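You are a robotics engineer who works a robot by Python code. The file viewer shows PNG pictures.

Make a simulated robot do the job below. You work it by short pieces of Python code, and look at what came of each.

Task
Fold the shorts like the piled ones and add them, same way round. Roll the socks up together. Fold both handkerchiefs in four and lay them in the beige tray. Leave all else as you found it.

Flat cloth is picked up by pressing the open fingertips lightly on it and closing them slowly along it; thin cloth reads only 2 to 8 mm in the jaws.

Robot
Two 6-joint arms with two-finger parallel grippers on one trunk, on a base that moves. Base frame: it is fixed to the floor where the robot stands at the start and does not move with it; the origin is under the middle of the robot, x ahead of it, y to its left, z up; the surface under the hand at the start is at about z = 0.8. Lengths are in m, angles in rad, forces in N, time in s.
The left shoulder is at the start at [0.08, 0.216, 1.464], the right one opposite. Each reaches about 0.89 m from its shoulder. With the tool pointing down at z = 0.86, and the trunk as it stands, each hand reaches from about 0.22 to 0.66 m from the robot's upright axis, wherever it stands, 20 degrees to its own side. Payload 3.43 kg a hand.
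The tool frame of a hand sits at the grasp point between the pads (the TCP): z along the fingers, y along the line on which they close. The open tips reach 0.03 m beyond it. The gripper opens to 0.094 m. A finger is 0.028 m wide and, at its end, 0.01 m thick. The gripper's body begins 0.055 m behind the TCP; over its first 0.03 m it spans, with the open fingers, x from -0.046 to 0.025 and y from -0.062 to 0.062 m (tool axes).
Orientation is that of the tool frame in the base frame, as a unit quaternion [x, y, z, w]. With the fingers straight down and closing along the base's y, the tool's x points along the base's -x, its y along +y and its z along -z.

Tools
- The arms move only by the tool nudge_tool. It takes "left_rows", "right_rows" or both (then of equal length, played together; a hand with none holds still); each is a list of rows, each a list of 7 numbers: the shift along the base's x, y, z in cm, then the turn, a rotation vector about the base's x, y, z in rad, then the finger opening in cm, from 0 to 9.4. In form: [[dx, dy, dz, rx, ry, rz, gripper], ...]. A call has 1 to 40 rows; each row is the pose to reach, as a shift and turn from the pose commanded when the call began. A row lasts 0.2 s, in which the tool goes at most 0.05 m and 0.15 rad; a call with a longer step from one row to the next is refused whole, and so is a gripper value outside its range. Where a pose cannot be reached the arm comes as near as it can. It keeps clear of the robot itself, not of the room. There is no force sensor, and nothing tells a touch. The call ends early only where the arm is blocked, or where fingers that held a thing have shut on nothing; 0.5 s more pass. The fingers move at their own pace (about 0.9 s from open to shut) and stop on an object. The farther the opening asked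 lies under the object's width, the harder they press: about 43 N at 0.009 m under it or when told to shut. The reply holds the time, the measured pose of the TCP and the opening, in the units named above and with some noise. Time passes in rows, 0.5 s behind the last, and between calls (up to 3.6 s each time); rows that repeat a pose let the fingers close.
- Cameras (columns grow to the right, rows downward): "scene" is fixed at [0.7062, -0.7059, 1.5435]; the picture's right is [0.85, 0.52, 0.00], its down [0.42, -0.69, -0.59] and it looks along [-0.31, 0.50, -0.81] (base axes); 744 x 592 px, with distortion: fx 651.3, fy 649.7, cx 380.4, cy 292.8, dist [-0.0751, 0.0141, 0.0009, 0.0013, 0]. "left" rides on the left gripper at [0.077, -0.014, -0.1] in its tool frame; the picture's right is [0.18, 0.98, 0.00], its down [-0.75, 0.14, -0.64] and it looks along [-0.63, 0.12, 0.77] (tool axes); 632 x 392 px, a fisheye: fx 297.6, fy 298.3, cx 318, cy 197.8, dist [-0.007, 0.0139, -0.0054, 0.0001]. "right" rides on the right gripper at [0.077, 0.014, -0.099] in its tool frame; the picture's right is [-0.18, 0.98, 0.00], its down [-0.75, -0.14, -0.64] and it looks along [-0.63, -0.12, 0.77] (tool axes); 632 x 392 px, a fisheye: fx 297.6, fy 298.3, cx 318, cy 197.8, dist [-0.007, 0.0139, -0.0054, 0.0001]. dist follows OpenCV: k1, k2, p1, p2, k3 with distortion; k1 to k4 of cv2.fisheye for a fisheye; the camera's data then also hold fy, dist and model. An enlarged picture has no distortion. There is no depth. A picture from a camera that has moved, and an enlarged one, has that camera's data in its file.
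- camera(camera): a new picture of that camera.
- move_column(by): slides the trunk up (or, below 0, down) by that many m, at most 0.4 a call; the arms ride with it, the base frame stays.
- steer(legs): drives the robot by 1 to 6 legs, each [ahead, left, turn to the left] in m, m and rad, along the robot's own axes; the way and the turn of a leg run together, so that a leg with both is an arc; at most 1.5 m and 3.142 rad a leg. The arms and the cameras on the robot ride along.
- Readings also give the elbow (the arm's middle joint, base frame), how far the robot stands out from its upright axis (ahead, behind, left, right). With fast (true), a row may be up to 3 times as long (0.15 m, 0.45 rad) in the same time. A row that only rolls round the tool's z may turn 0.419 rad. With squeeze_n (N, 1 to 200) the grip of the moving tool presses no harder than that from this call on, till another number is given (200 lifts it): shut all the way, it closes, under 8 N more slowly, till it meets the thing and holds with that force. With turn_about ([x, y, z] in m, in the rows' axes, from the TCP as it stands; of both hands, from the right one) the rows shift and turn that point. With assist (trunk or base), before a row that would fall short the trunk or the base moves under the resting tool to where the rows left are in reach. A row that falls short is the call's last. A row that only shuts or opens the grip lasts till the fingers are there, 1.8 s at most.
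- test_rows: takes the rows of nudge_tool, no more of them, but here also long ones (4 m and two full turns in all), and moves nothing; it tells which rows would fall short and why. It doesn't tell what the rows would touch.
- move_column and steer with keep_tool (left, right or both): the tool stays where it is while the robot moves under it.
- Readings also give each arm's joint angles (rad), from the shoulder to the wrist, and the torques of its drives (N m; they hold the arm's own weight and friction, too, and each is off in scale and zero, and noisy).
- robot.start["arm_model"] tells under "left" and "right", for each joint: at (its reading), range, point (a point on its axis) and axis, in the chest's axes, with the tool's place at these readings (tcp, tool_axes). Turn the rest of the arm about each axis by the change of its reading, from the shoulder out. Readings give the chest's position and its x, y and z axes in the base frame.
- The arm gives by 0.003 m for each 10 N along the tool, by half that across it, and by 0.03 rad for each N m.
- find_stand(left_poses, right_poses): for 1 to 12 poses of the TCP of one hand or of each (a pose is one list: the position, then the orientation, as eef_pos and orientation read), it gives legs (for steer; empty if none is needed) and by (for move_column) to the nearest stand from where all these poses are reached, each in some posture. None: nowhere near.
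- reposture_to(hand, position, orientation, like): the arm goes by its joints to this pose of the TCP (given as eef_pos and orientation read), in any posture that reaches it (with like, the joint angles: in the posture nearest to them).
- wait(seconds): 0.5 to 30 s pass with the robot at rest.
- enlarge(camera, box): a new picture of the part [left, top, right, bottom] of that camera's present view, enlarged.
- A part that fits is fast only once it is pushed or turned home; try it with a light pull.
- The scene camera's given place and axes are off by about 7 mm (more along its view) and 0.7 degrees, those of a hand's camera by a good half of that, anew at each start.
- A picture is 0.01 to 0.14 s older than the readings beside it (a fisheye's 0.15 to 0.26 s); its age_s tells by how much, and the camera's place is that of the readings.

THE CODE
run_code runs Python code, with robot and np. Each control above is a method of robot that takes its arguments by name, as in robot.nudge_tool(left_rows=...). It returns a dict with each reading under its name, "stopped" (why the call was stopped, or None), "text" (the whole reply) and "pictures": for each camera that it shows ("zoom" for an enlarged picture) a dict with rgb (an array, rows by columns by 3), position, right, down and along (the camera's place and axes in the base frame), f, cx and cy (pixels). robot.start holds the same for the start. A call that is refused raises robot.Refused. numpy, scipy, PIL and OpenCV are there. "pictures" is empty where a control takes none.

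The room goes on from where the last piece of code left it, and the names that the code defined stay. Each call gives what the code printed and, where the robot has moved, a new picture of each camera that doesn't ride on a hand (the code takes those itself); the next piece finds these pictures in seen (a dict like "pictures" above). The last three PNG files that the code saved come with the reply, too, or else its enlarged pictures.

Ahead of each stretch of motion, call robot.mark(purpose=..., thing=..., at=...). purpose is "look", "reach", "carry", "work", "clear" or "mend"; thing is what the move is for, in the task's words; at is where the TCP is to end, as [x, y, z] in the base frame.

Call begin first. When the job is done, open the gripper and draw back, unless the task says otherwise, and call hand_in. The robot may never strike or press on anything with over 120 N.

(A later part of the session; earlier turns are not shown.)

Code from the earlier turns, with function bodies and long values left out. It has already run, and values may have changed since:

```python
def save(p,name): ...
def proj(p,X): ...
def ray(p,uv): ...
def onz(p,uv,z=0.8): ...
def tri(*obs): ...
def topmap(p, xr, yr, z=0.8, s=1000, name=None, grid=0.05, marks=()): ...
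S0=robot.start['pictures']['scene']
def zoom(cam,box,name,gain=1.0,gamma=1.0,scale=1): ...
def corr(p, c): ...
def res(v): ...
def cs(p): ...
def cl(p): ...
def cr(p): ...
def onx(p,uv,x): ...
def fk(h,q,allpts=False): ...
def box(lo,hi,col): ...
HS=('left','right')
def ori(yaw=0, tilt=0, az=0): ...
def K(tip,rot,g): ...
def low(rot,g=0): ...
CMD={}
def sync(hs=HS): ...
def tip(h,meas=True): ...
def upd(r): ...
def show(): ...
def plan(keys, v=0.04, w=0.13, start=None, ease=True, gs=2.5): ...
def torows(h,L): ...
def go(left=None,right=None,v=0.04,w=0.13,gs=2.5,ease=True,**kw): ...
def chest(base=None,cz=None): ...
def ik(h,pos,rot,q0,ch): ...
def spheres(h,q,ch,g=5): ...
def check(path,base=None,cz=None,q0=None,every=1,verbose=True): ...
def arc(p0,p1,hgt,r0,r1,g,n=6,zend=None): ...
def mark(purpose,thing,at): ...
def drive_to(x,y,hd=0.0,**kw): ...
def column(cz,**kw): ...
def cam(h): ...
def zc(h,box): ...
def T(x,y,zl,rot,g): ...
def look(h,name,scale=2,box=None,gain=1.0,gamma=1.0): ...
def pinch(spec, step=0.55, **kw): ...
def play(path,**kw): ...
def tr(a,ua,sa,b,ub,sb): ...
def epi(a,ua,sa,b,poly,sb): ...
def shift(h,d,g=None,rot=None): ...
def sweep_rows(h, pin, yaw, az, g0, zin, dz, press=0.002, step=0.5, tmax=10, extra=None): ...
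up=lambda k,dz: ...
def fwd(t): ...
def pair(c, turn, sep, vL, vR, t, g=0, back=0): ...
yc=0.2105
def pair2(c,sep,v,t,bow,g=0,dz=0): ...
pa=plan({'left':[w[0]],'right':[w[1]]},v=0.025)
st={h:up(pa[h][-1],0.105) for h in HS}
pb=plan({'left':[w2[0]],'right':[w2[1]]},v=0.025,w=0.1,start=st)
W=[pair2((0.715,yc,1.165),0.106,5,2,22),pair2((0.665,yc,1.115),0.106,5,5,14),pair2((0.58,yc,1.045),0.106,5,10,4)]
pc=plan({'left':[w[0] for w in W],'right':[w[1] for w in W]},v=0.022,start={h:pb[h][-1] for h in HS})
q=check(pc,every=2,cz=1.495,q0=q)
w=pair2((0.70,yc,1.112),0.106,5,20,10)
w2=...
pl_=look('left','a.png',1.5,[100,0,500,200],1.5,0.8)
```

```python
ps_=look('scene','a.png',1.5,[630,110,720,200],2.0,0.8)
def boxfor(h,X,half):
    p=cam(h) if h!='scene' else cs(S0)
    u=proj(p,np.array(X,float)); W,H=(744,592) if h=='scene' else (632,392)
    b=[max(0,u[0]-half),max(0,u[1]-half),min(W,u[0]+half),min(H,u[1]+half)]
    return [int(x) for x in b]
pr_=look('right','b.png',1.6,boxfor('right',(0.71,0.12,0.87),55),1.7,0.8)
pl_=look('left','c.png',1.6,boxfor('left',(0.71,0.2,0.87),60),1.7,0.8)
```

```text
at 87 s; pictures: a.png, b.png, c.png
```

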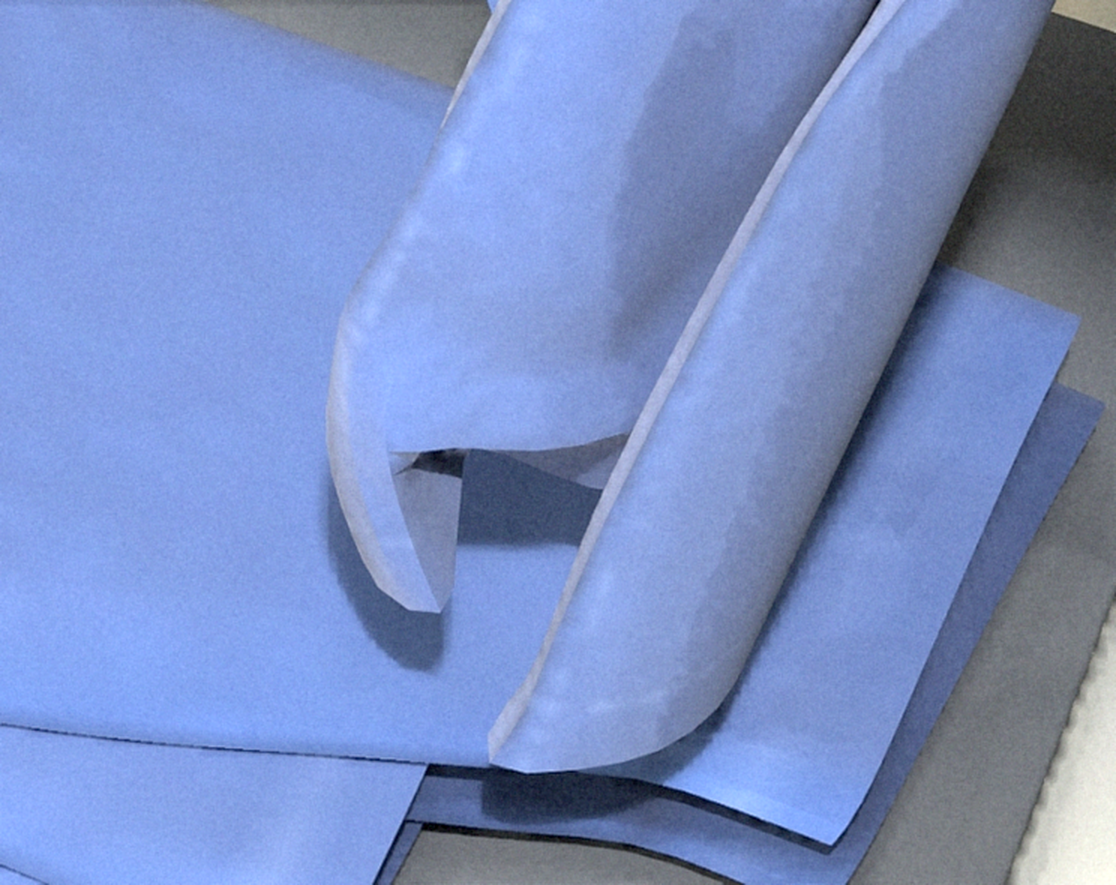

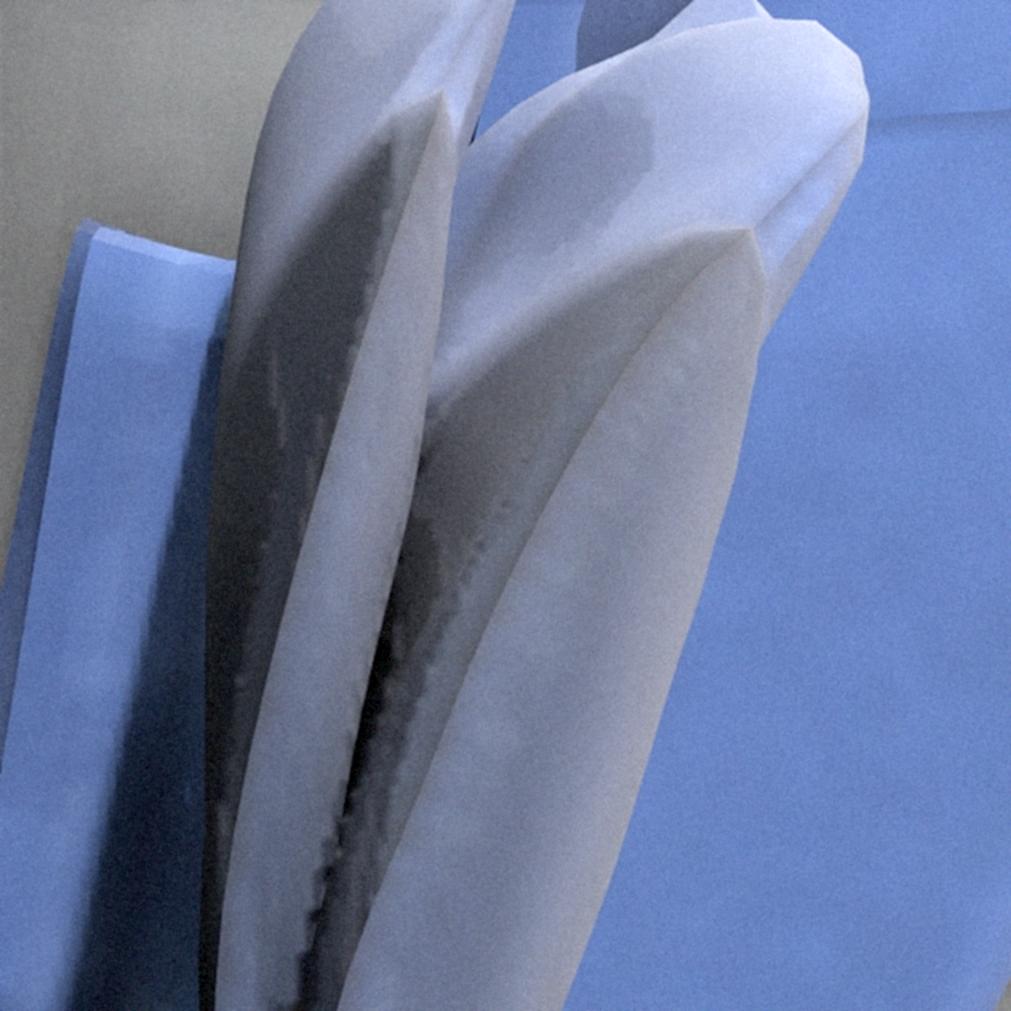

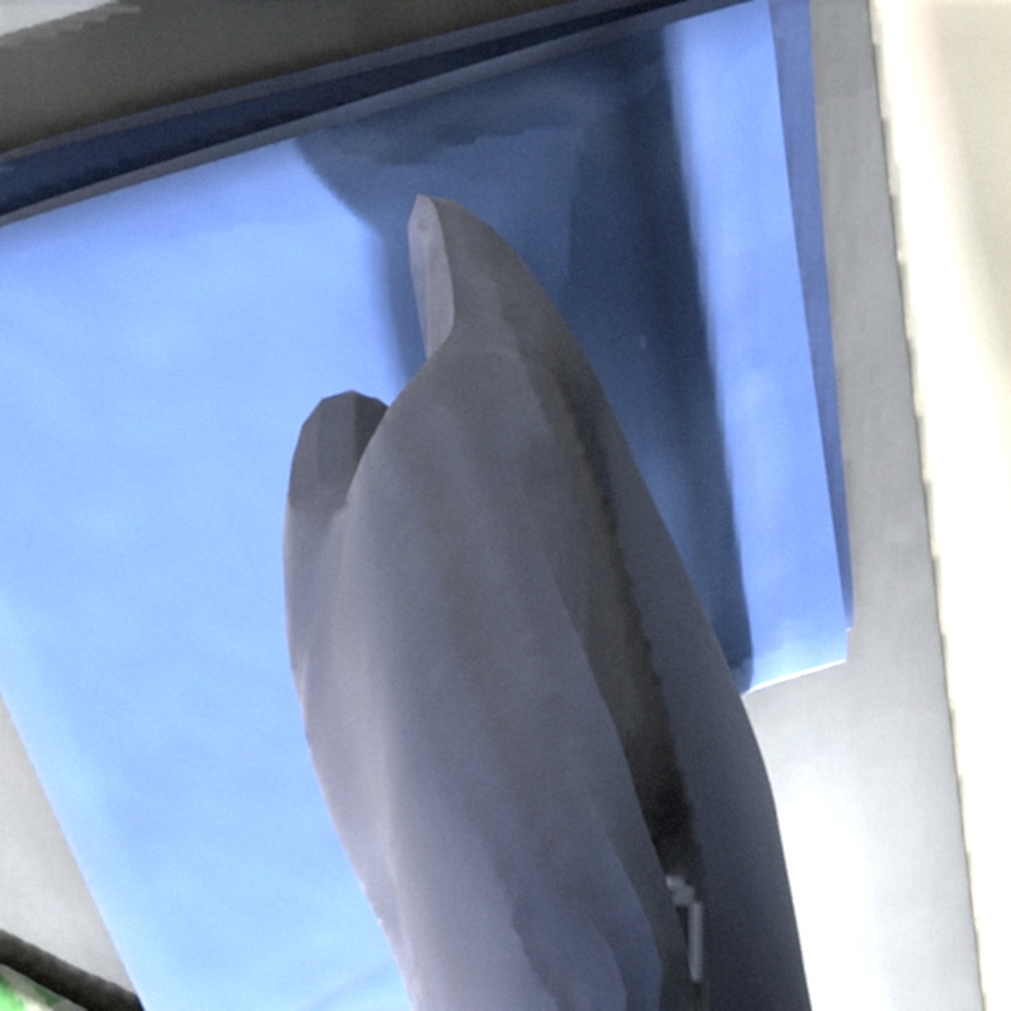

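```python
ps2=zc('scene',[600,60,744,220])
print('robot leg tip',tr(ps_,(437,610),1.5,zc('right',[130,0,530,200]),(532,295),1.5))
print('wall leg tip',tr(ps_,(492,762),1.5,zc('right',[130,0,530,200]),(492,280),1.5))
for u in[(422,196),(350,392)]: print(onz(pl_,np.array(u)/1.6,0.865))
topmap(ps2,(0.6,0.83),(0.03,0.33),z=0.862,s=3000,name='a.png',grid=0.025)
topmap(zc('right',[130,0,530,200]),(0.6,0.83),(0.03,0.33),z=0.862,s=3000,name='b.png',grid=0.025)
topmap(pl_,(0.6,0.83),(0.03,0.33),z=0.862,s=3000,name='c.png',grid=0.025)
```

```text
robot leg tip (array([0.7026, 0.0802, 0.9002]), np.float64(0.011))
wall leg tip (array([0.7246, 0.0807, 0.8753]), np.float64(0.006))
[0.7091 0.2726 0.865 ]
[0.6841 0.2429 0.865 ]
at 87 s; pictures: a.png, b.png, c.png
```

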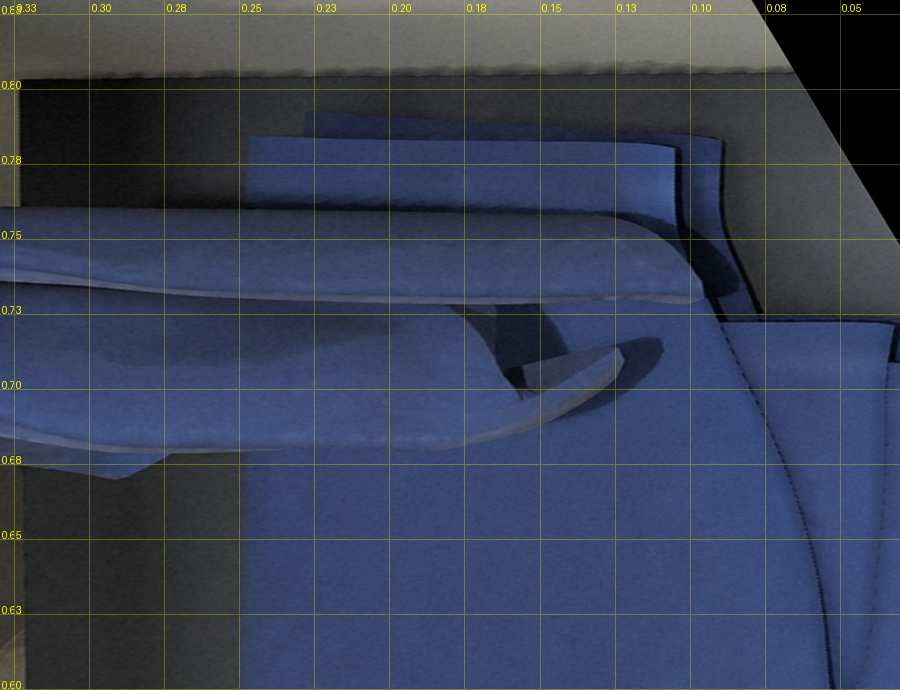

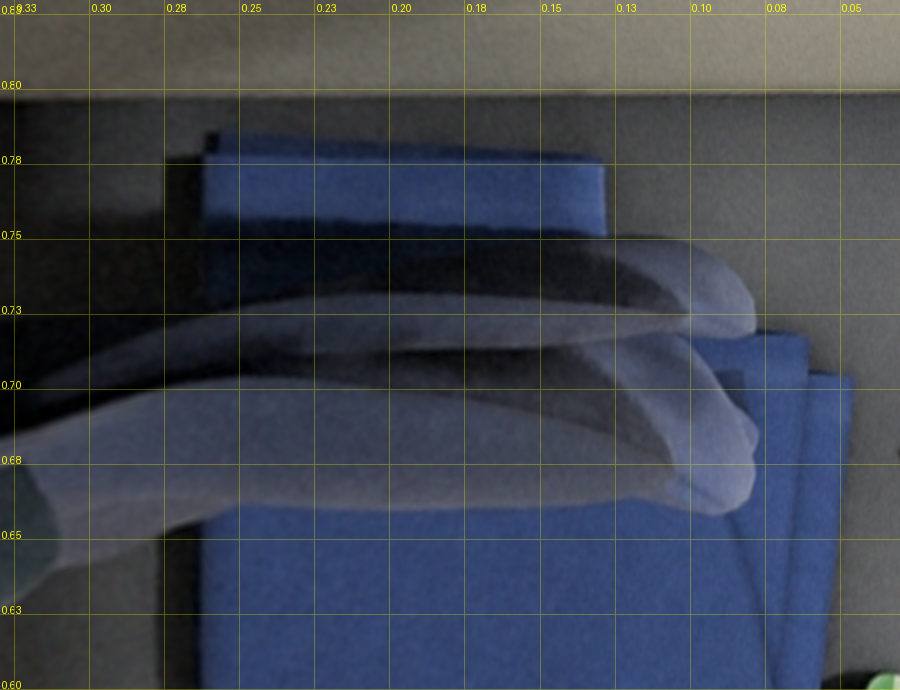

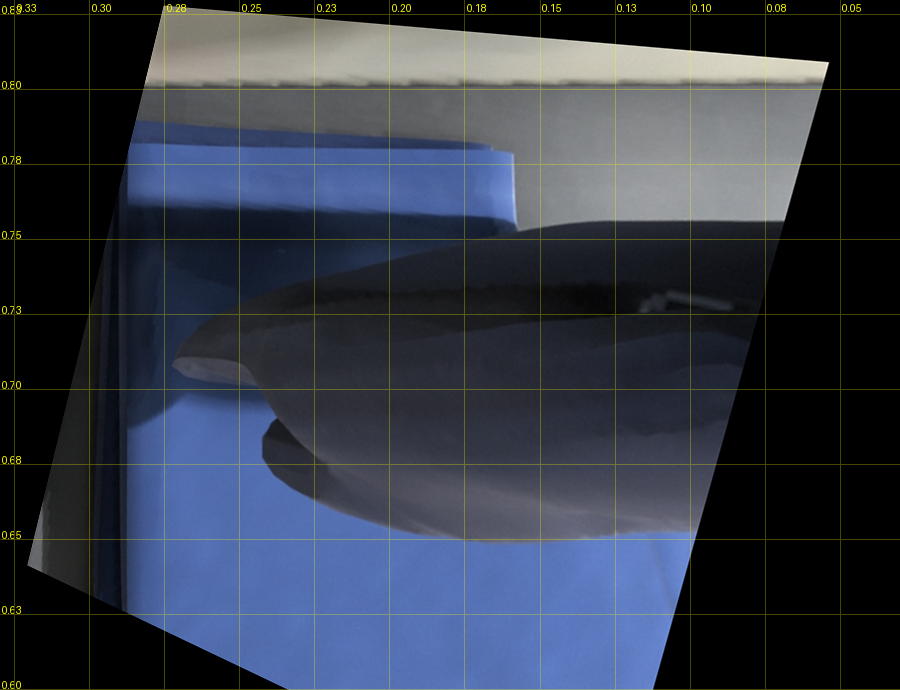

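```python
W=[pair2((0.729,yc-0.02,1.178),0.106,5,4,24),pair2((0.70,yc-0.012,1.148),0.106,5,3,22),pair2((0.645,yc-0.005,1.102),0.106,5,4,16),pair2((0.592,yc-0.003,1.054),0.106,5,6,8)]
pa=plan({'left':[w[0] for w in W],'right':[w[1] for w in W]},v=[0.02,0.03,0.03,0.025]); q=check(pa,every=2)
mark('work','shorts',(0.59,0.26,1.084))
play(pa); show()
pl_=look('left','a.png',1.6,boxfor('left',(0.66,0.2,0.84),100),1.6,0.8)
pr_=look('right','b.png',1.6,boxfor('right',(0.66,0.13,0.84),100),1.6,0.8)
ps_=look('scene','c.png',1.5,[550,70,744,230],1.8,0.85)
```

```text
0 | l [-0.22  0.98  1.04  0.08 -1.94 -1.73] e0.000 wall0.030 sill0.77 tab0.465 | r [-0.24  0.99  1.01  0.08 -1.92 -1.74] e0.000 wall0.030 sill0.60 tab0.467 | gap 0.027
 2 | l [-0.23  0.88  1.12  0.08 -1.92 -1.69] e0.000 wall0.049 sill0.76 tab0.430 | r [-0.24  0.89  1.10  0.08 -1.91 -1.71] e0.000 wall0.049 sill0.58 tab0.430 | gap 0.026
 4 | l [-0.24  0.68  1.36  0.07 -1.96 -1.60] e0.000 wall0.096 sill0.76 tab0.379 | r [-0.27  0.70  1.33  0.07 -1.94 -1.59] e0.000 wall0.096 sill0.58 tab0.384 | gap 0.025
 6 | l [-0.26  0.52  1.53  0.07 -1.94 -1.49] e0.000 wall0.139 sill0.77 tab0.341 | r [-0.30  0.54  1.49  0.06 -1.93 -1.48] e0.000 wall0.139 sill0.59 tab0.346 | gap 0.024
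 8 | l [-0.27  0.42  1.62  0.06 -1.91 -1.41] e0.000 wall0.168 sill0.77 tab0.320 | r [-0.32  0.44  1.58  0.05 -1.89 -1.39] e0.000 wall0.168 sill0.59 tab0.324 | gap 0.023
left tip [0.5913 0.2602 1.0543] err mm [-0.7 -0.3  0.3] rot 0.003 open 0.0067 q [-0.274, 0.407, 0.0, 1.634, 0.061, -1.916, -1.403] tau [-0.88, 16.9, 1.2, 8.26, 0.13, 0.1, 0.05]
right tip [0.5916 0.1552 1.0541] err mm [-0.4  0.7  0.1] rot 0.004 open 0.0066 q [-0.325, 0.431, 0.0, 1.595, 0.054, -1.897, -1.384] tau [0.34, 13.91, -0.14, 4.82, 0.13, 0.32, -0.07]
t 89.2 base [0.0241, 0.2025, -0.013] chest [0.0267, 0.2008, 1.4946]
at 91 s; pictures: scene, a.png, b.png, c.png
```

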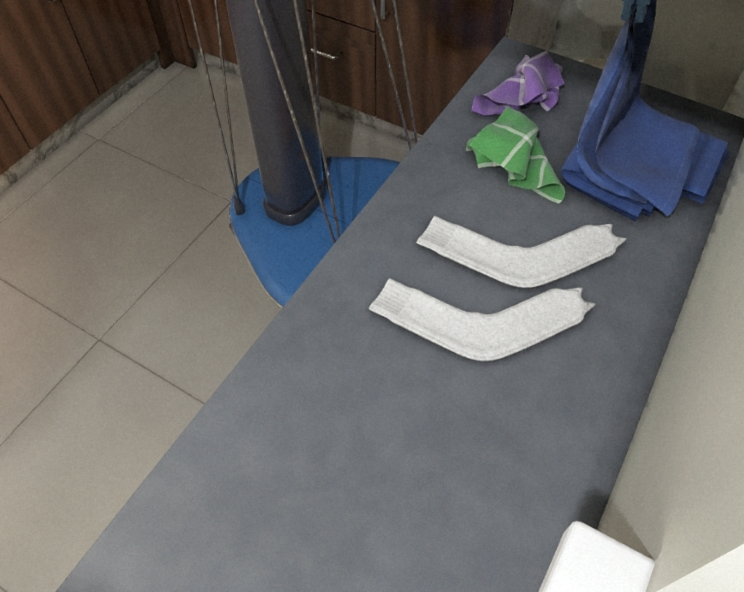

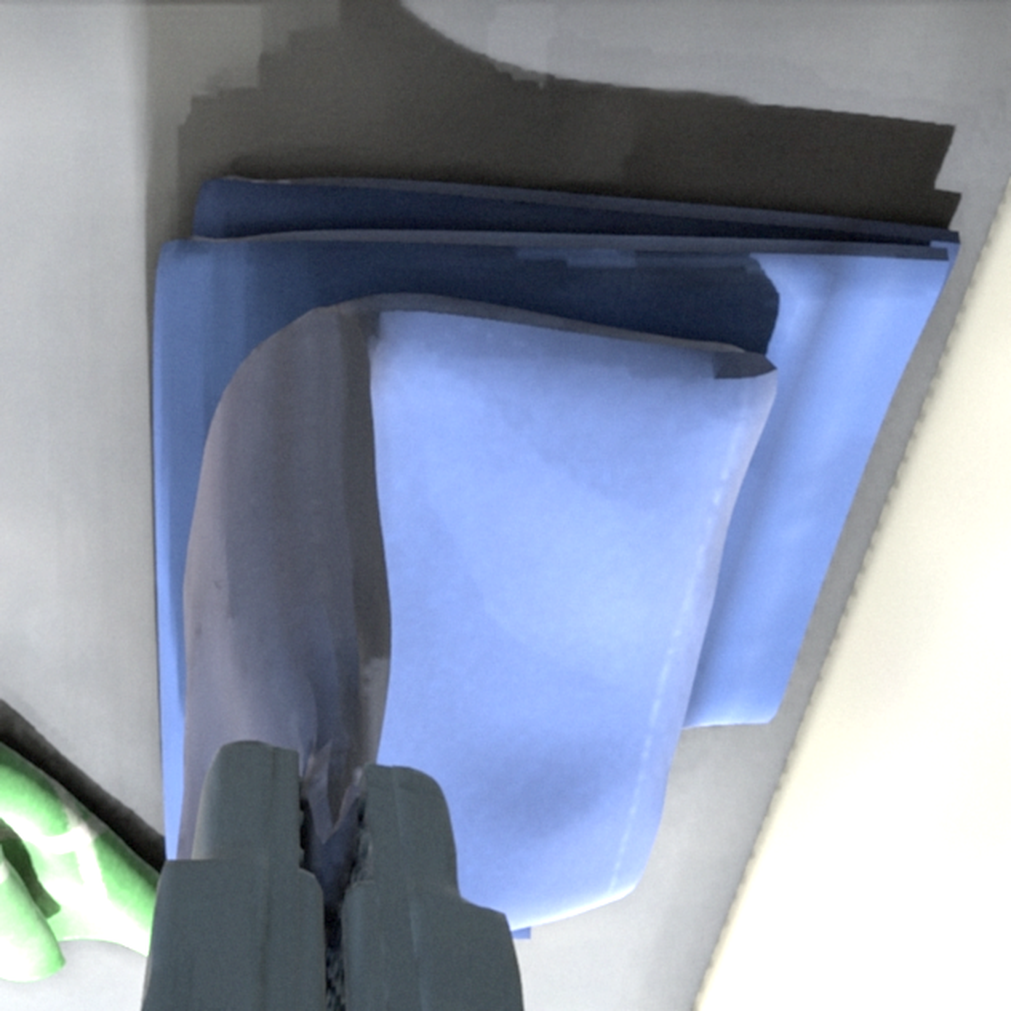

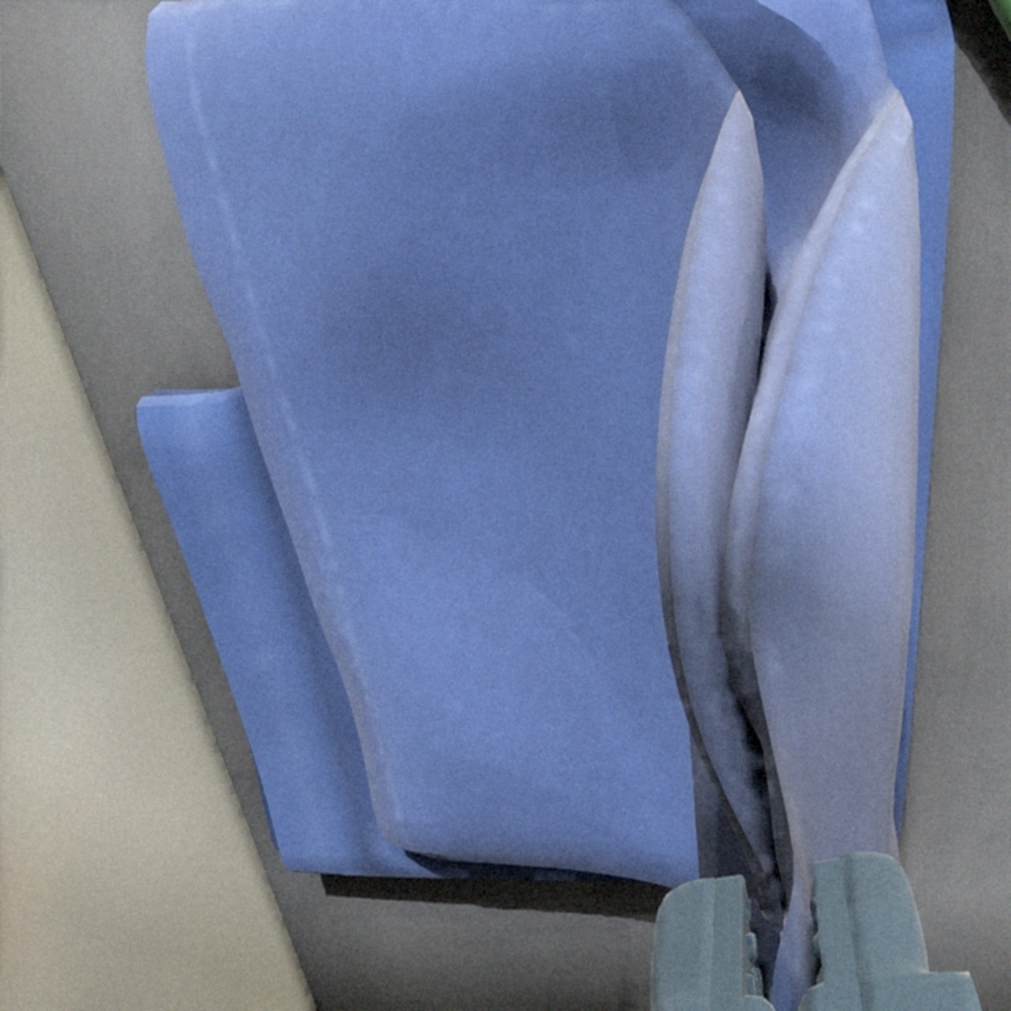

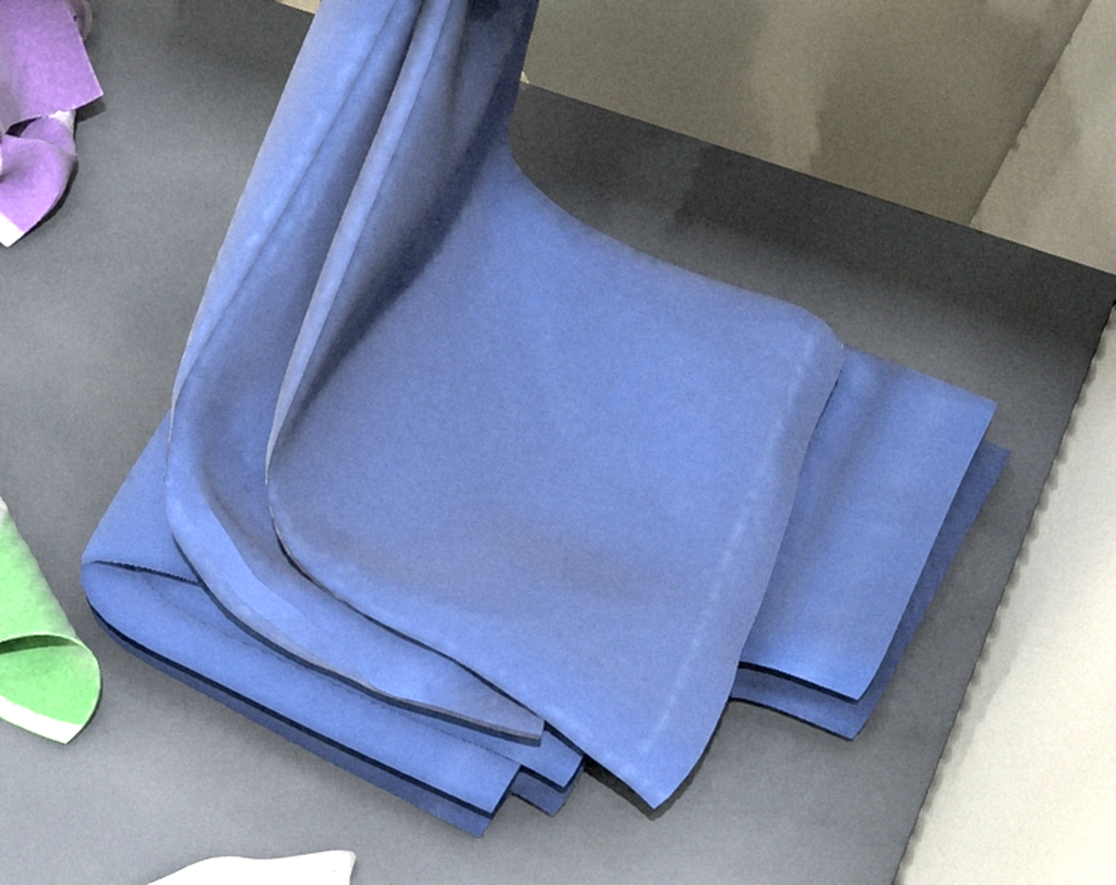

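```python
W=[pair2((0.588,yc-0.001,1.025),0.106,5,9,4),pair2((0.63,yc,0.978),0.106,5,16,0)]
pa=plan({'left':[w[0] for w in W],'right':[w[1] for w in W]},v=0.025); q=check(pa,every=2)
W=[pair2((0.688,yc,0.92),0.106,5,21,0),pair2((0.728,yc,0.878),0.106,5,23,0),pair2((0.743,yc,0.856),0.106,5,24,0)]
pb=plan({'left':[w[0] for w in W],'right':[w[1] for w in W]},v=0.022,start={h:pa[h][-1] for h in HS}); q=check(pb,every=2,cz=1.38,q0=q)
mark('work','shorts',W[-1][0][0])
if play(pa):
    column(1.38,keep_tool='both')
    go(left=[w[0] for w in W],right=[w[1] for w in W],v=0.022)
show()
pl_=look('left','a.png',1.6,[0,0,500,260],1.6,0.8)
pr_=look('right','b.png',1.6,[130,0,632,260],1.6,0.8)
ps_=look('scene','c.png',1.5,[550,70,744,230],1.8,0.85)
```

```text
0 | l [-0.28  0.37  1.63  0.05 -1.85 -1.37] e0.000 wall0.175 sill0.77 tab0.309 | r [-0.33  0.40  1.59  0.04 -1.83 -1.35] e0.000 wall0.175 sill0.60 tab0.309 | gap 0.023
 2 | l [-0.28  0.33  1.52  0.02 -1.59 -1.31] e0.000 wall0.164 sill0.77 tab0.254 | r [-0.33  0.36  1.48  0.01 -1.57 -1.28] e0.000 wall0.164 sill0.60 tab0.254 | gap 0.022
 3 | l [-0.27  0.35  1.44  0.01 -1.51 -1.30] e0.000 wall0.150 sill0.77 tab0.242 | r [-0.33  0.38  1.40 -0.00 -1.49 -1.27] e0.000 wall0.150 sill0.59 tab0.242 | gap 0.022
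 0 | l [-0.27  0.44  1.65  0.01 -1.79 -1.30] e0.000 wall0.143 sill0.77 tab0.211 | r [-0.32  0.47  1.60 -0.00 -1.77 -1.27] e0.000 wall0.143 sill0.59 tab0.216 | gap 0.022
 2 | l [-0.26  0.46  1.51 -0.00 -1.62 -1.32] e0.000 wall0.119 sill0.76 tab0.201 | r [-0.31  0.49  1.46 -0.01 -1.61 -1.29] e0.000 wall0.119 sill0.58 tab0.201 | gap 0.022
 4 | l [-0.25  0.50  1.34 -0.01 -1.46 -1.33] e0.000 wall0.094 sill0.76 tab0.169 | r [-0.30  0.53  1.29 -0.02 -1.44 -1.30] e0.000 wall0.094 sill0.58 tab0.169 | gap 0.022
 6 | l [-0.23  0.56  1.14 -0.01 -1.29 -1.34] e0.000 wall0.068 sill0.76 tab0.137 | r [-0.29  0.60  1.08 -0.02 -1.27 -1.31] e0.000 wall0.068 sill0.58 tab0.137 | gap 0.022
 8 | l [-0.23  0.62  0.96 -0.01 -1.15 -1.35] e0.000 wall0.053 sill0.76 tab0.110 | r [-0.28  0.66  0.88 -0.03 -1.12 -1.31] e0.000 wall0.053 sill0.58 tab0.110 | gap 0.022
left tip [0.742  0.2639 0.8555] err mm [-1.   0.4 -0.5] rot 0.004 open 0.0067 q [-0.227, 0.602, 0.0, 0.981, -0.009, -1.155, -1.351] tau [-0.53, 19.41, 1.3, 9.33, -0.11, 0.49, 0.15]
right tip [0.7427 0.1577 0.8555] err mm [-0.3  0.2 -0.5] rot 0.002 open 0.0065 q [-0.284, 0.648, 0.0, 0.899, -0.028, -1.122, -1.309] tau [0.39, 16.74, -0.2, 5.36, -0.17, 0.79, -0.15]
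t 97.8 base [0.0241, 0.2025, -0.013] chest [0.0265, 0.201, 1.3806]
at 98 s; pictures: scene, a.png, b.png, c.png
```

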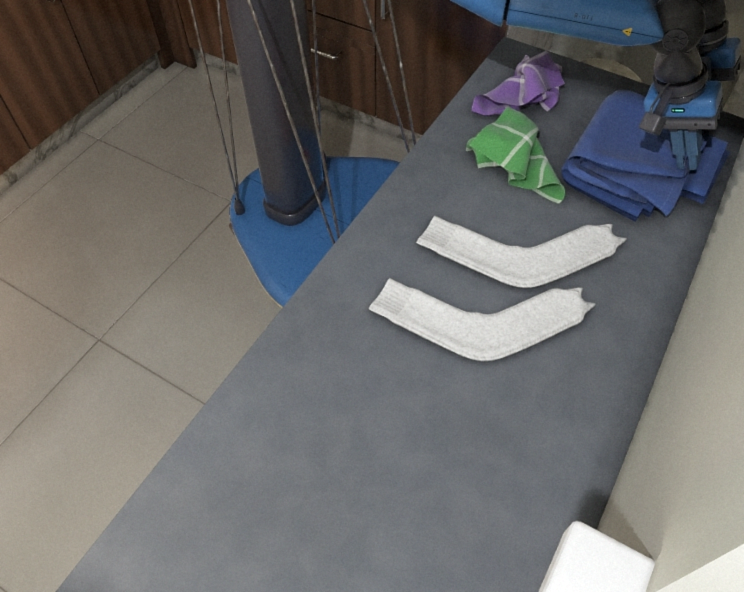

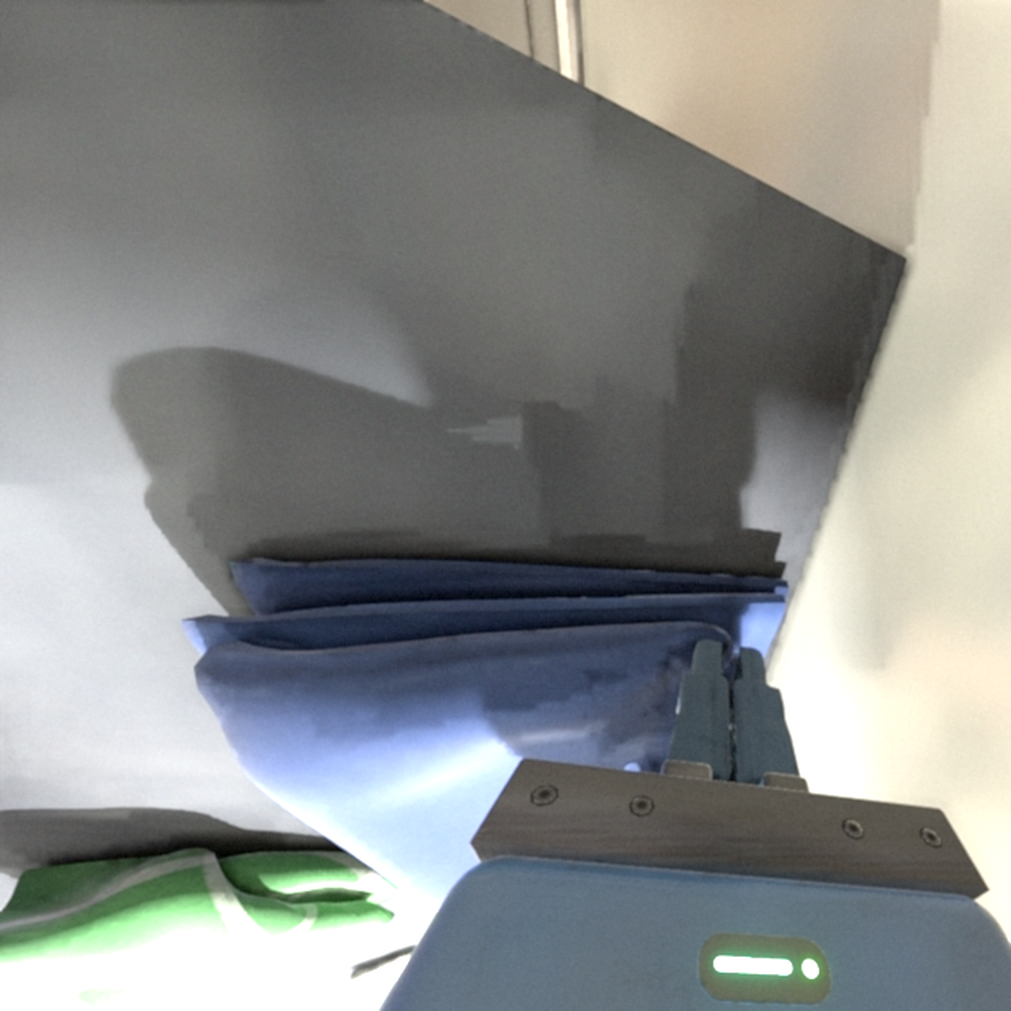

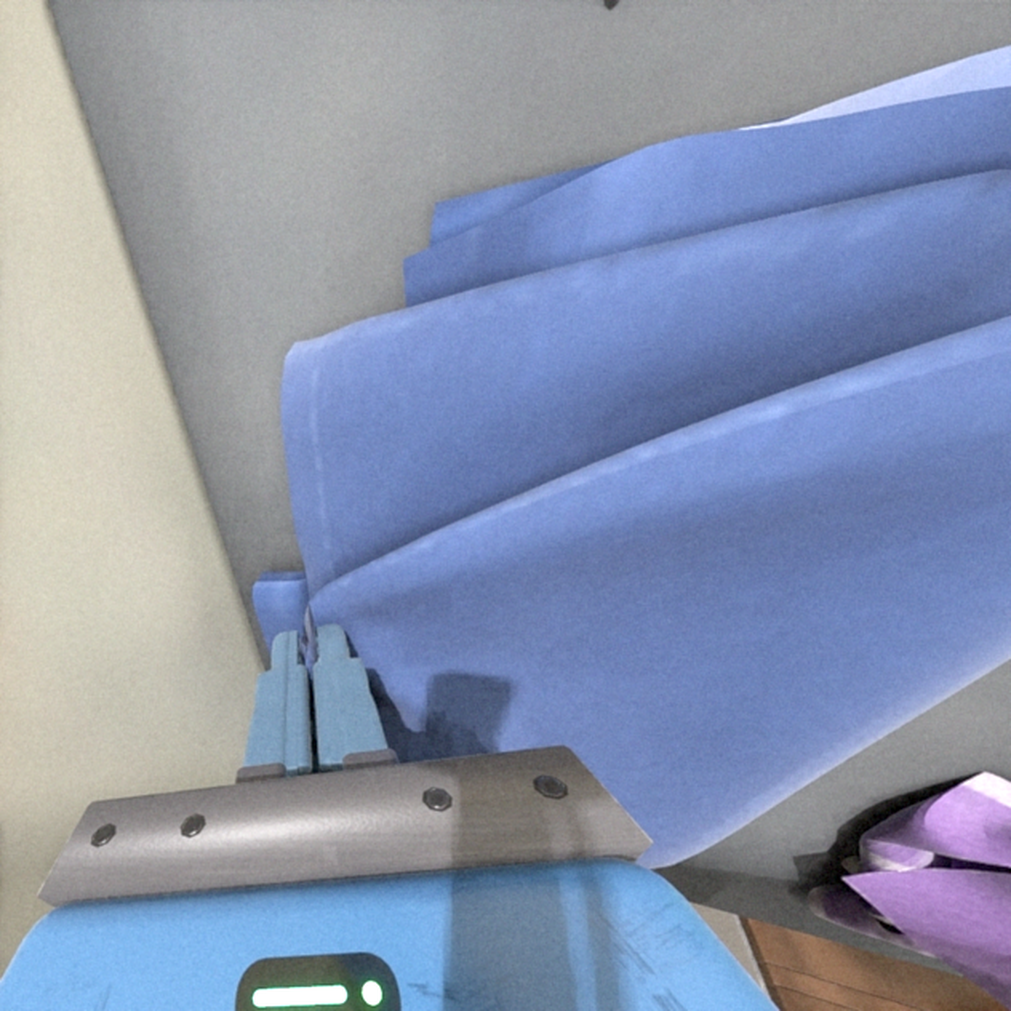

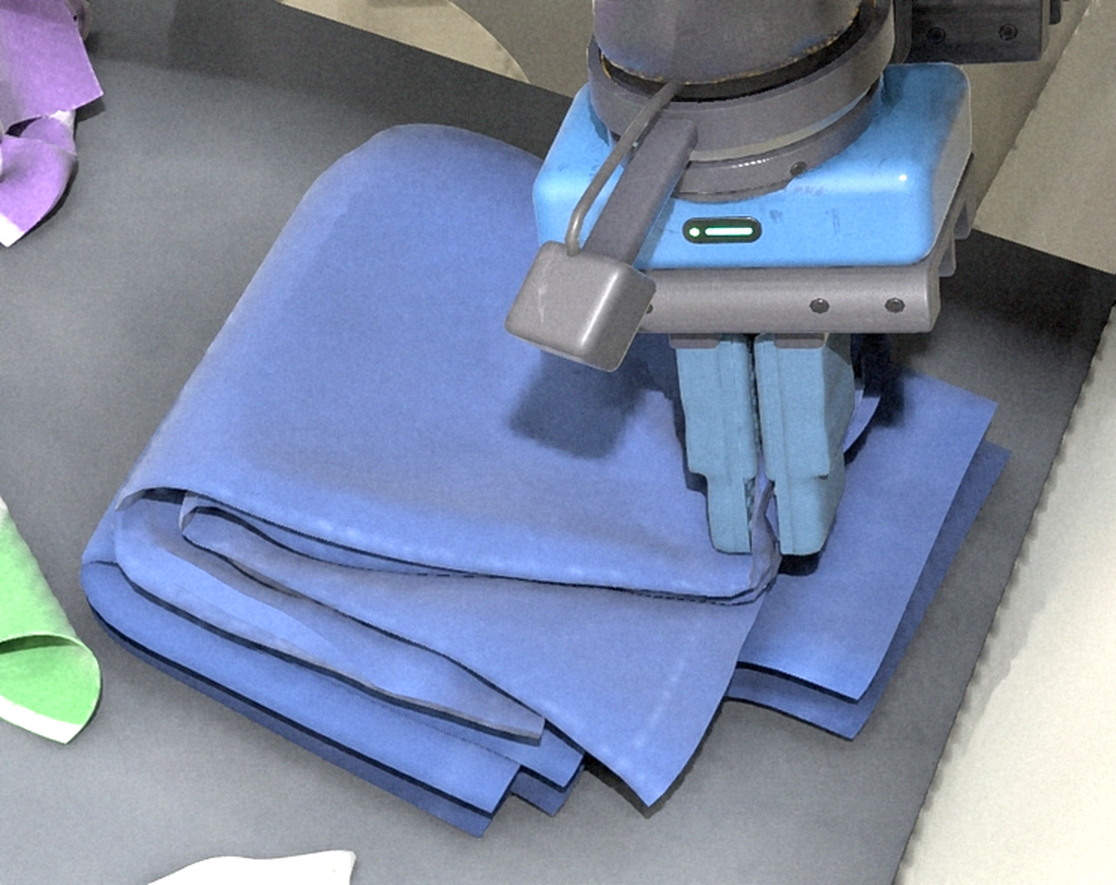

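```python
def rel(h,g,d=(0,0,0),side=1,rot=None):
    # open to g with one finger still: side=+1 moves the hand toward +x along the jaws' axis
    yv=CMD[h][1].apply([0,1,0]); yv=yv*np.sign(yv[0])*side
    return K(tip(h,False)+yv*(g/200-0.003)+np.array(d),rot if rot is not None else CMD[h][1],g)
kl=[rel('left',4.0,(0,0,-0.004)),rel('left',4.0,(-0.008,0.002,0.05)),K((0.68,0.29,0.95),fwd(22)*ori(-75,5,270),4.5)]
kr=[rel('right',4.0,(0,0,-0.004)),rel('right',4.0,(-0.008,-0.002,0.05)),K((0.68,0.10,0.95),fwd(22)*ori(70,5,90),4.5)]
pa=plan({'left':kl,'right':kr},v=0.03,gs=1.0); q=check(pa,every=2)
mark('clear','shorts',kr[-1][0])
play(pa); show()
pl_=look('left','a.png',1.6,[0,0,500,260],1.6,0.8)
pr_=look('right','b.png',1.6,[130,0,632,260],1.6,0.8)
ps_=look('scene','c.png',1.5,[550,70,744,230],1.8,0.85)
```

```text
0 | l [-0.23  0.64  0.92 -0.01 -1.13 -1.35] e0.000 wall0.048 sill0.76 tab0.110 | r [-0.28  0.68  0.84 -0.03 -1.10 -1.31] e0.000 wall0.048 sill0.58 tab0.110 | gap 0.022
 2 | l [-0.22  0.67  0.86 -0.01 -1.10 -1.35] e0.000 wall0.034 sill0.76 tab0.111 | r [-0.28  0.72  0.77 -0.02 -1.06 -1.32] e0.000 wall0.034 sill0.57 tab0.111 | gap 0.022
 4 | l [-0.22  0.67  0.90 -0.01 -1.14 -1.35] e0.000 wall0.027 sill0.76 tab0.122 | r [-0.28  0.71  0.82 -0.02 -1.11 -1.32] e0.000 wall0.027 sill0.57 tab0.122 | gap 0.023
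 6 | l [-0.22  0.62  1.17 -0.01 -1.37 -1.30] e0.000 wall0.040 sill0.76 tab0.179 | r [-0.27  0.65  1.11 -0.02 -1.34 -1.26] e0.000 wall0.040 sill0.57 tab0.179 | gap 0.033
 8 | l [-0.21  0.50  1.46  0.00 -1.56 -1.15] e0.000 wall0.085 sill0.78 tab0.205 | r [-0.22  0.51  1.43  0.01 -1.55 -1.09] e0.000 wall0.085 sill0.55 tab0.206 | gap 0.087
 9 | l [-0.20  0.45  1.54  0.01 -1.60 -1.11] e0.000 wall0.102 sill0.79 tab0.208 | r [-0.20  0.46  1.52  0.02 -1.59 -1.05] e0.000 wall0.102 sill0.54 tab0.208 | gap 0.109
left tip [0.679  0.2903 0.9496] err mm [-1.   0.3 -0.4] rot 0.003 open 0.0438 q [-0.201, 0.447, 0.0, 1.55, 0.007, -1.606, -1.112] tau [-0.33, 17.42, 1.17, 8.43, 0.11, 0.39, 0.2]
right tip [0.6793 0.1007 0.9489] err mm [-0.7  0.7 -1.1] rot 0.005 open 0.0445 q [-0.204, 0.452, 0.0, 1.538, 0.016, -1.593, -1.047] tau [0.79, 14.55, -0.18, 5.24, -0.1, 0.65, -0.21]
t 100.2 base [0.024, 0.2025, -0.013] chest [0.0264, 0.2008, 1.3806]
at 100 s; pictures: scene, a.png, b.png, c.png
```

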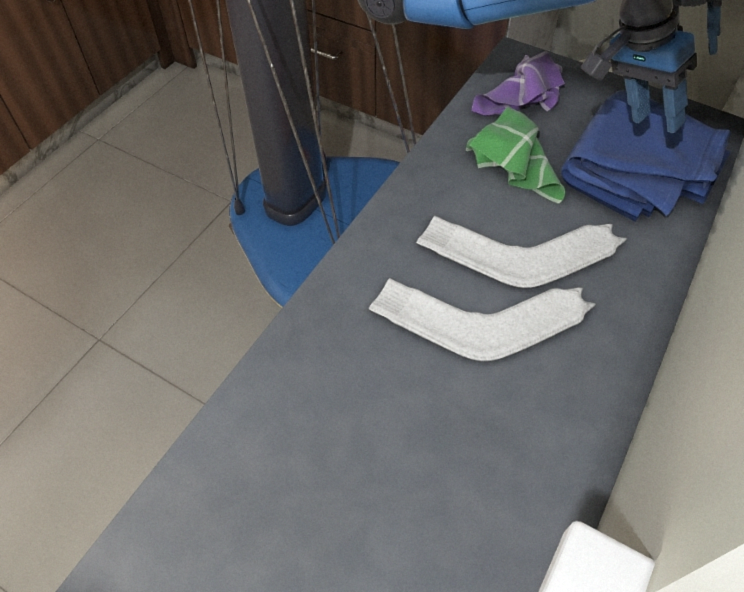

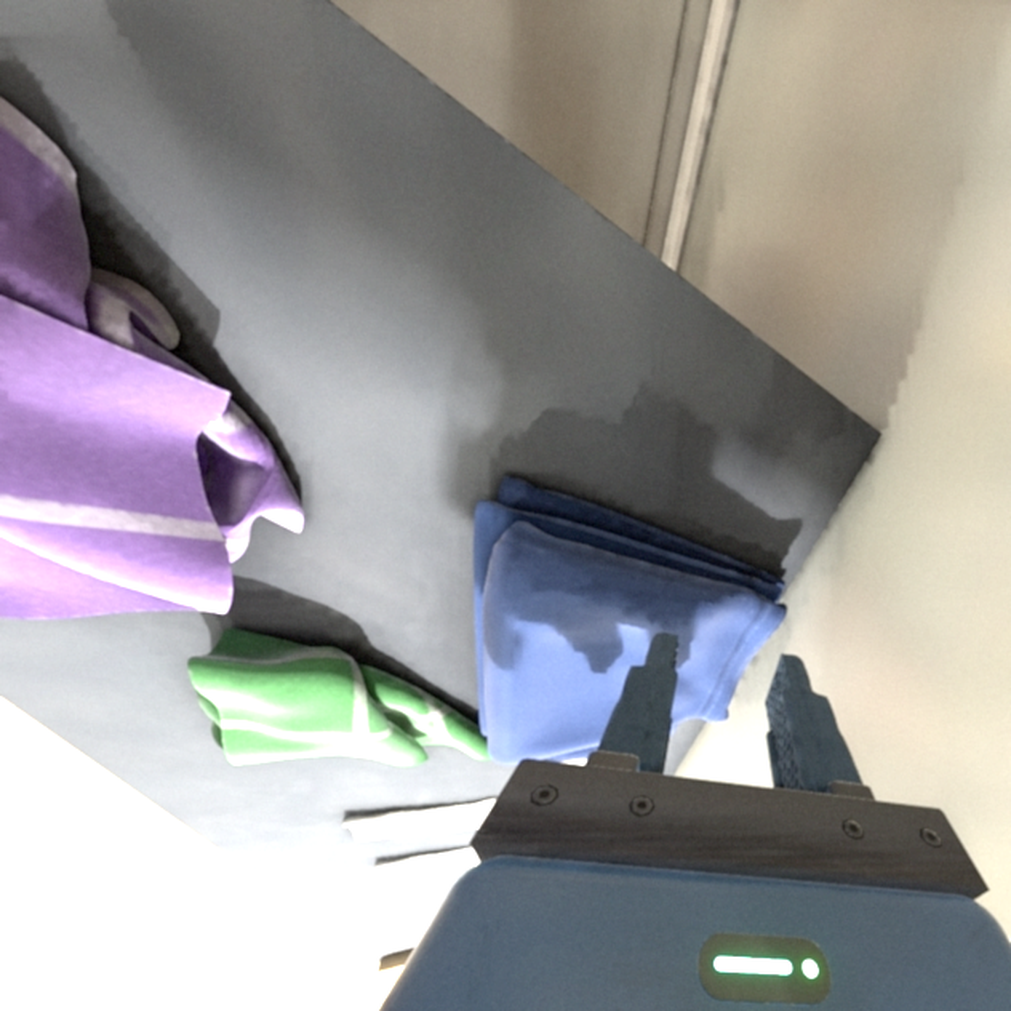

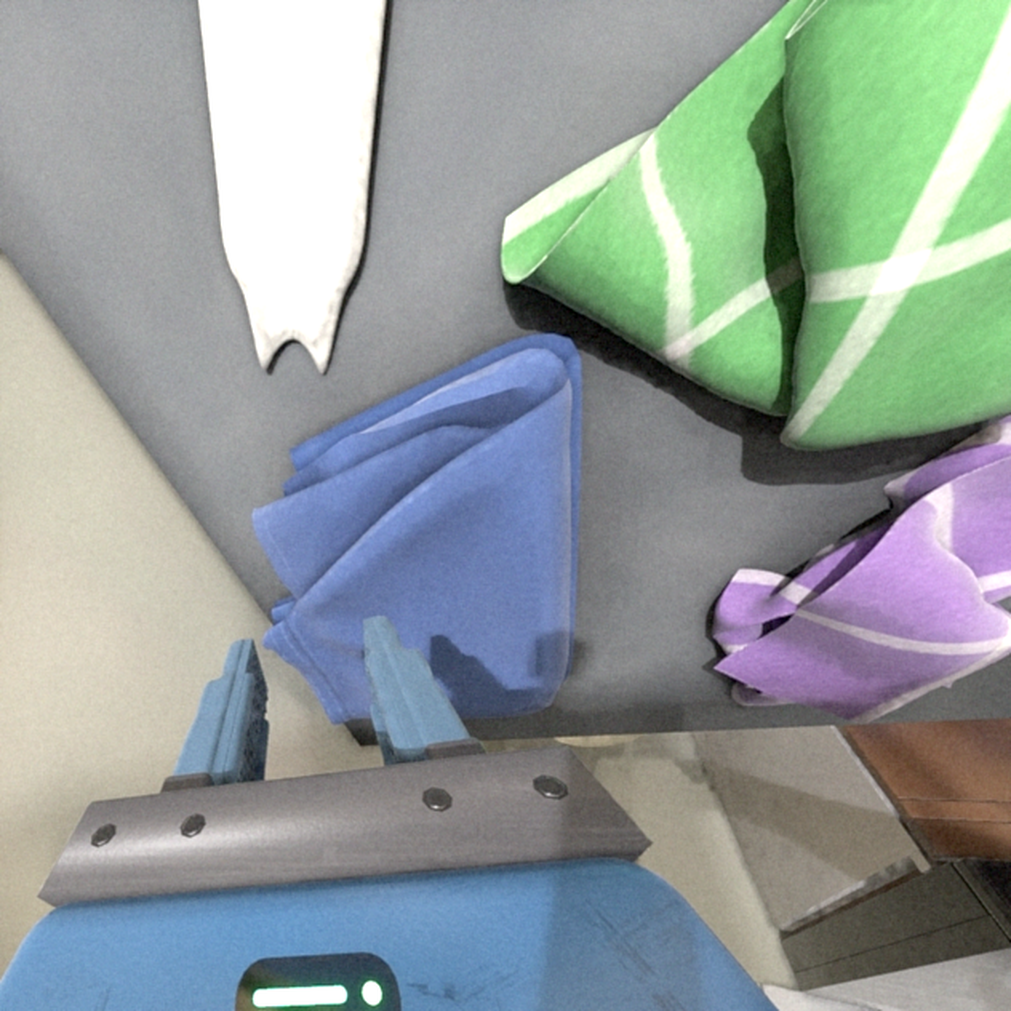

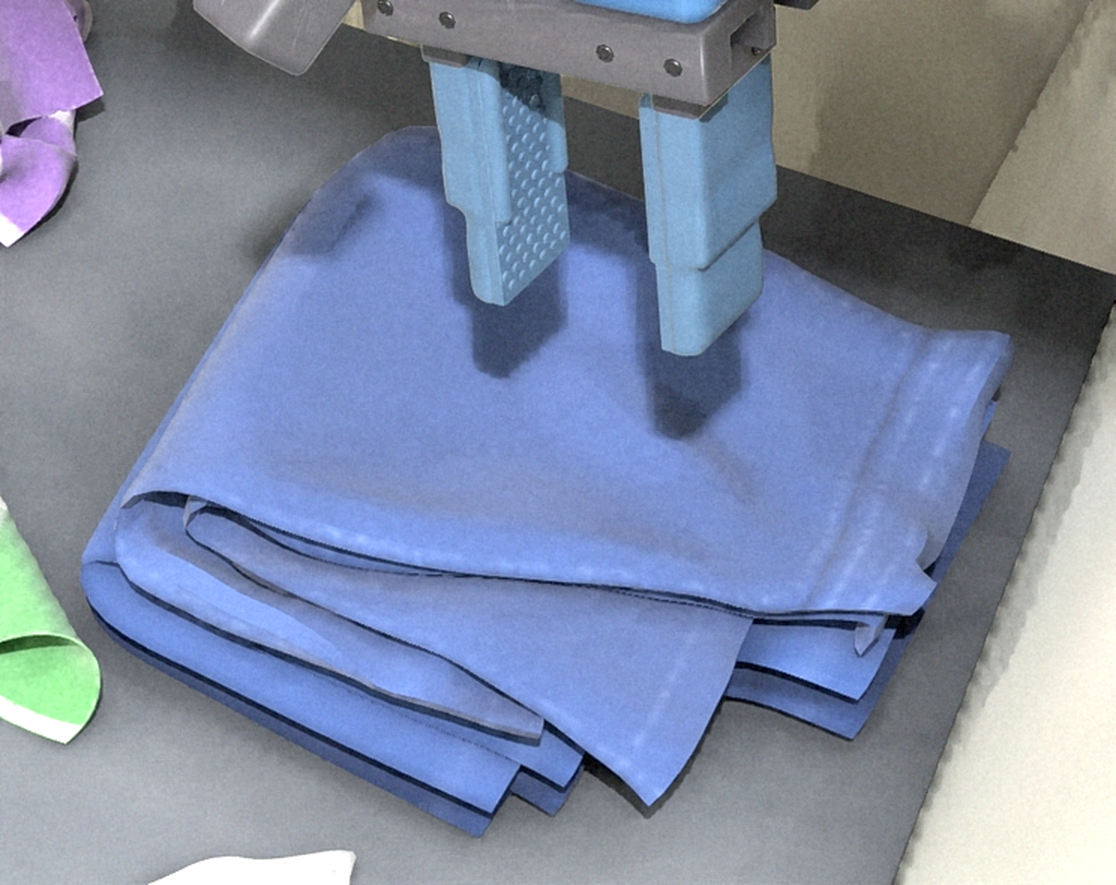

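```python
HK={'L0':zc('left',[0,0,300,260]),'R0':zc('right',[300,0,632,260]),'S0':zc('scene',[455,40,585,215])}
mark('reach','socks',(0.653,-0.028,0.83))
sk=zc('scene',[360,200,640,380])
drive_to(0.025,-0.15); column(1.32); show()
topmap(sk,(0.4,0.75),(-0.33,0.08),z=0.806,s=2600,name='a.png',grid=0.025)
pl_=zc('left',[0,0,500,260]); pr_=zc('right',[130,0,632,260])
topmap(pl_,(0.4,0.75),(-0.33,0.08),z=0.806,s=2600,name='b.png',grid=0.025)
topmap(pr_,(0.4,0.75),(-0.33,0.08),z=0.806,s=2600,name='c.png',grid=0.025)
```

```text
left tip [ 0.6806 -0.054   0.8893] err mm [0. 0. 0.] rot 0.000 open 0.0438 q [-0.202, 0.447, 0.0, 1.55, 0.007, -1.607, -1.112] tau [-1.37, 16.78, 1.07, 8.21, -0.06, 0.62, 0.13]
right tip [ 0.6823 -0.2443  0.8895] err mm [0. 0. 0.] rot 0.000 open 0.0445 q [-0.204, 0.452, 0.0, 1.539, 0.016, -1.597, -1.049] tau [-0.06, 13.78, -0.22, 4.66, -0.06, 0.85, -0.16]
t 104.4 base [0.0278, -0.1457, -0.002] chest [0.0287, -0.1475, 1.32]
at 104 s; pictures: scene, a.png, b.png, c.png
```

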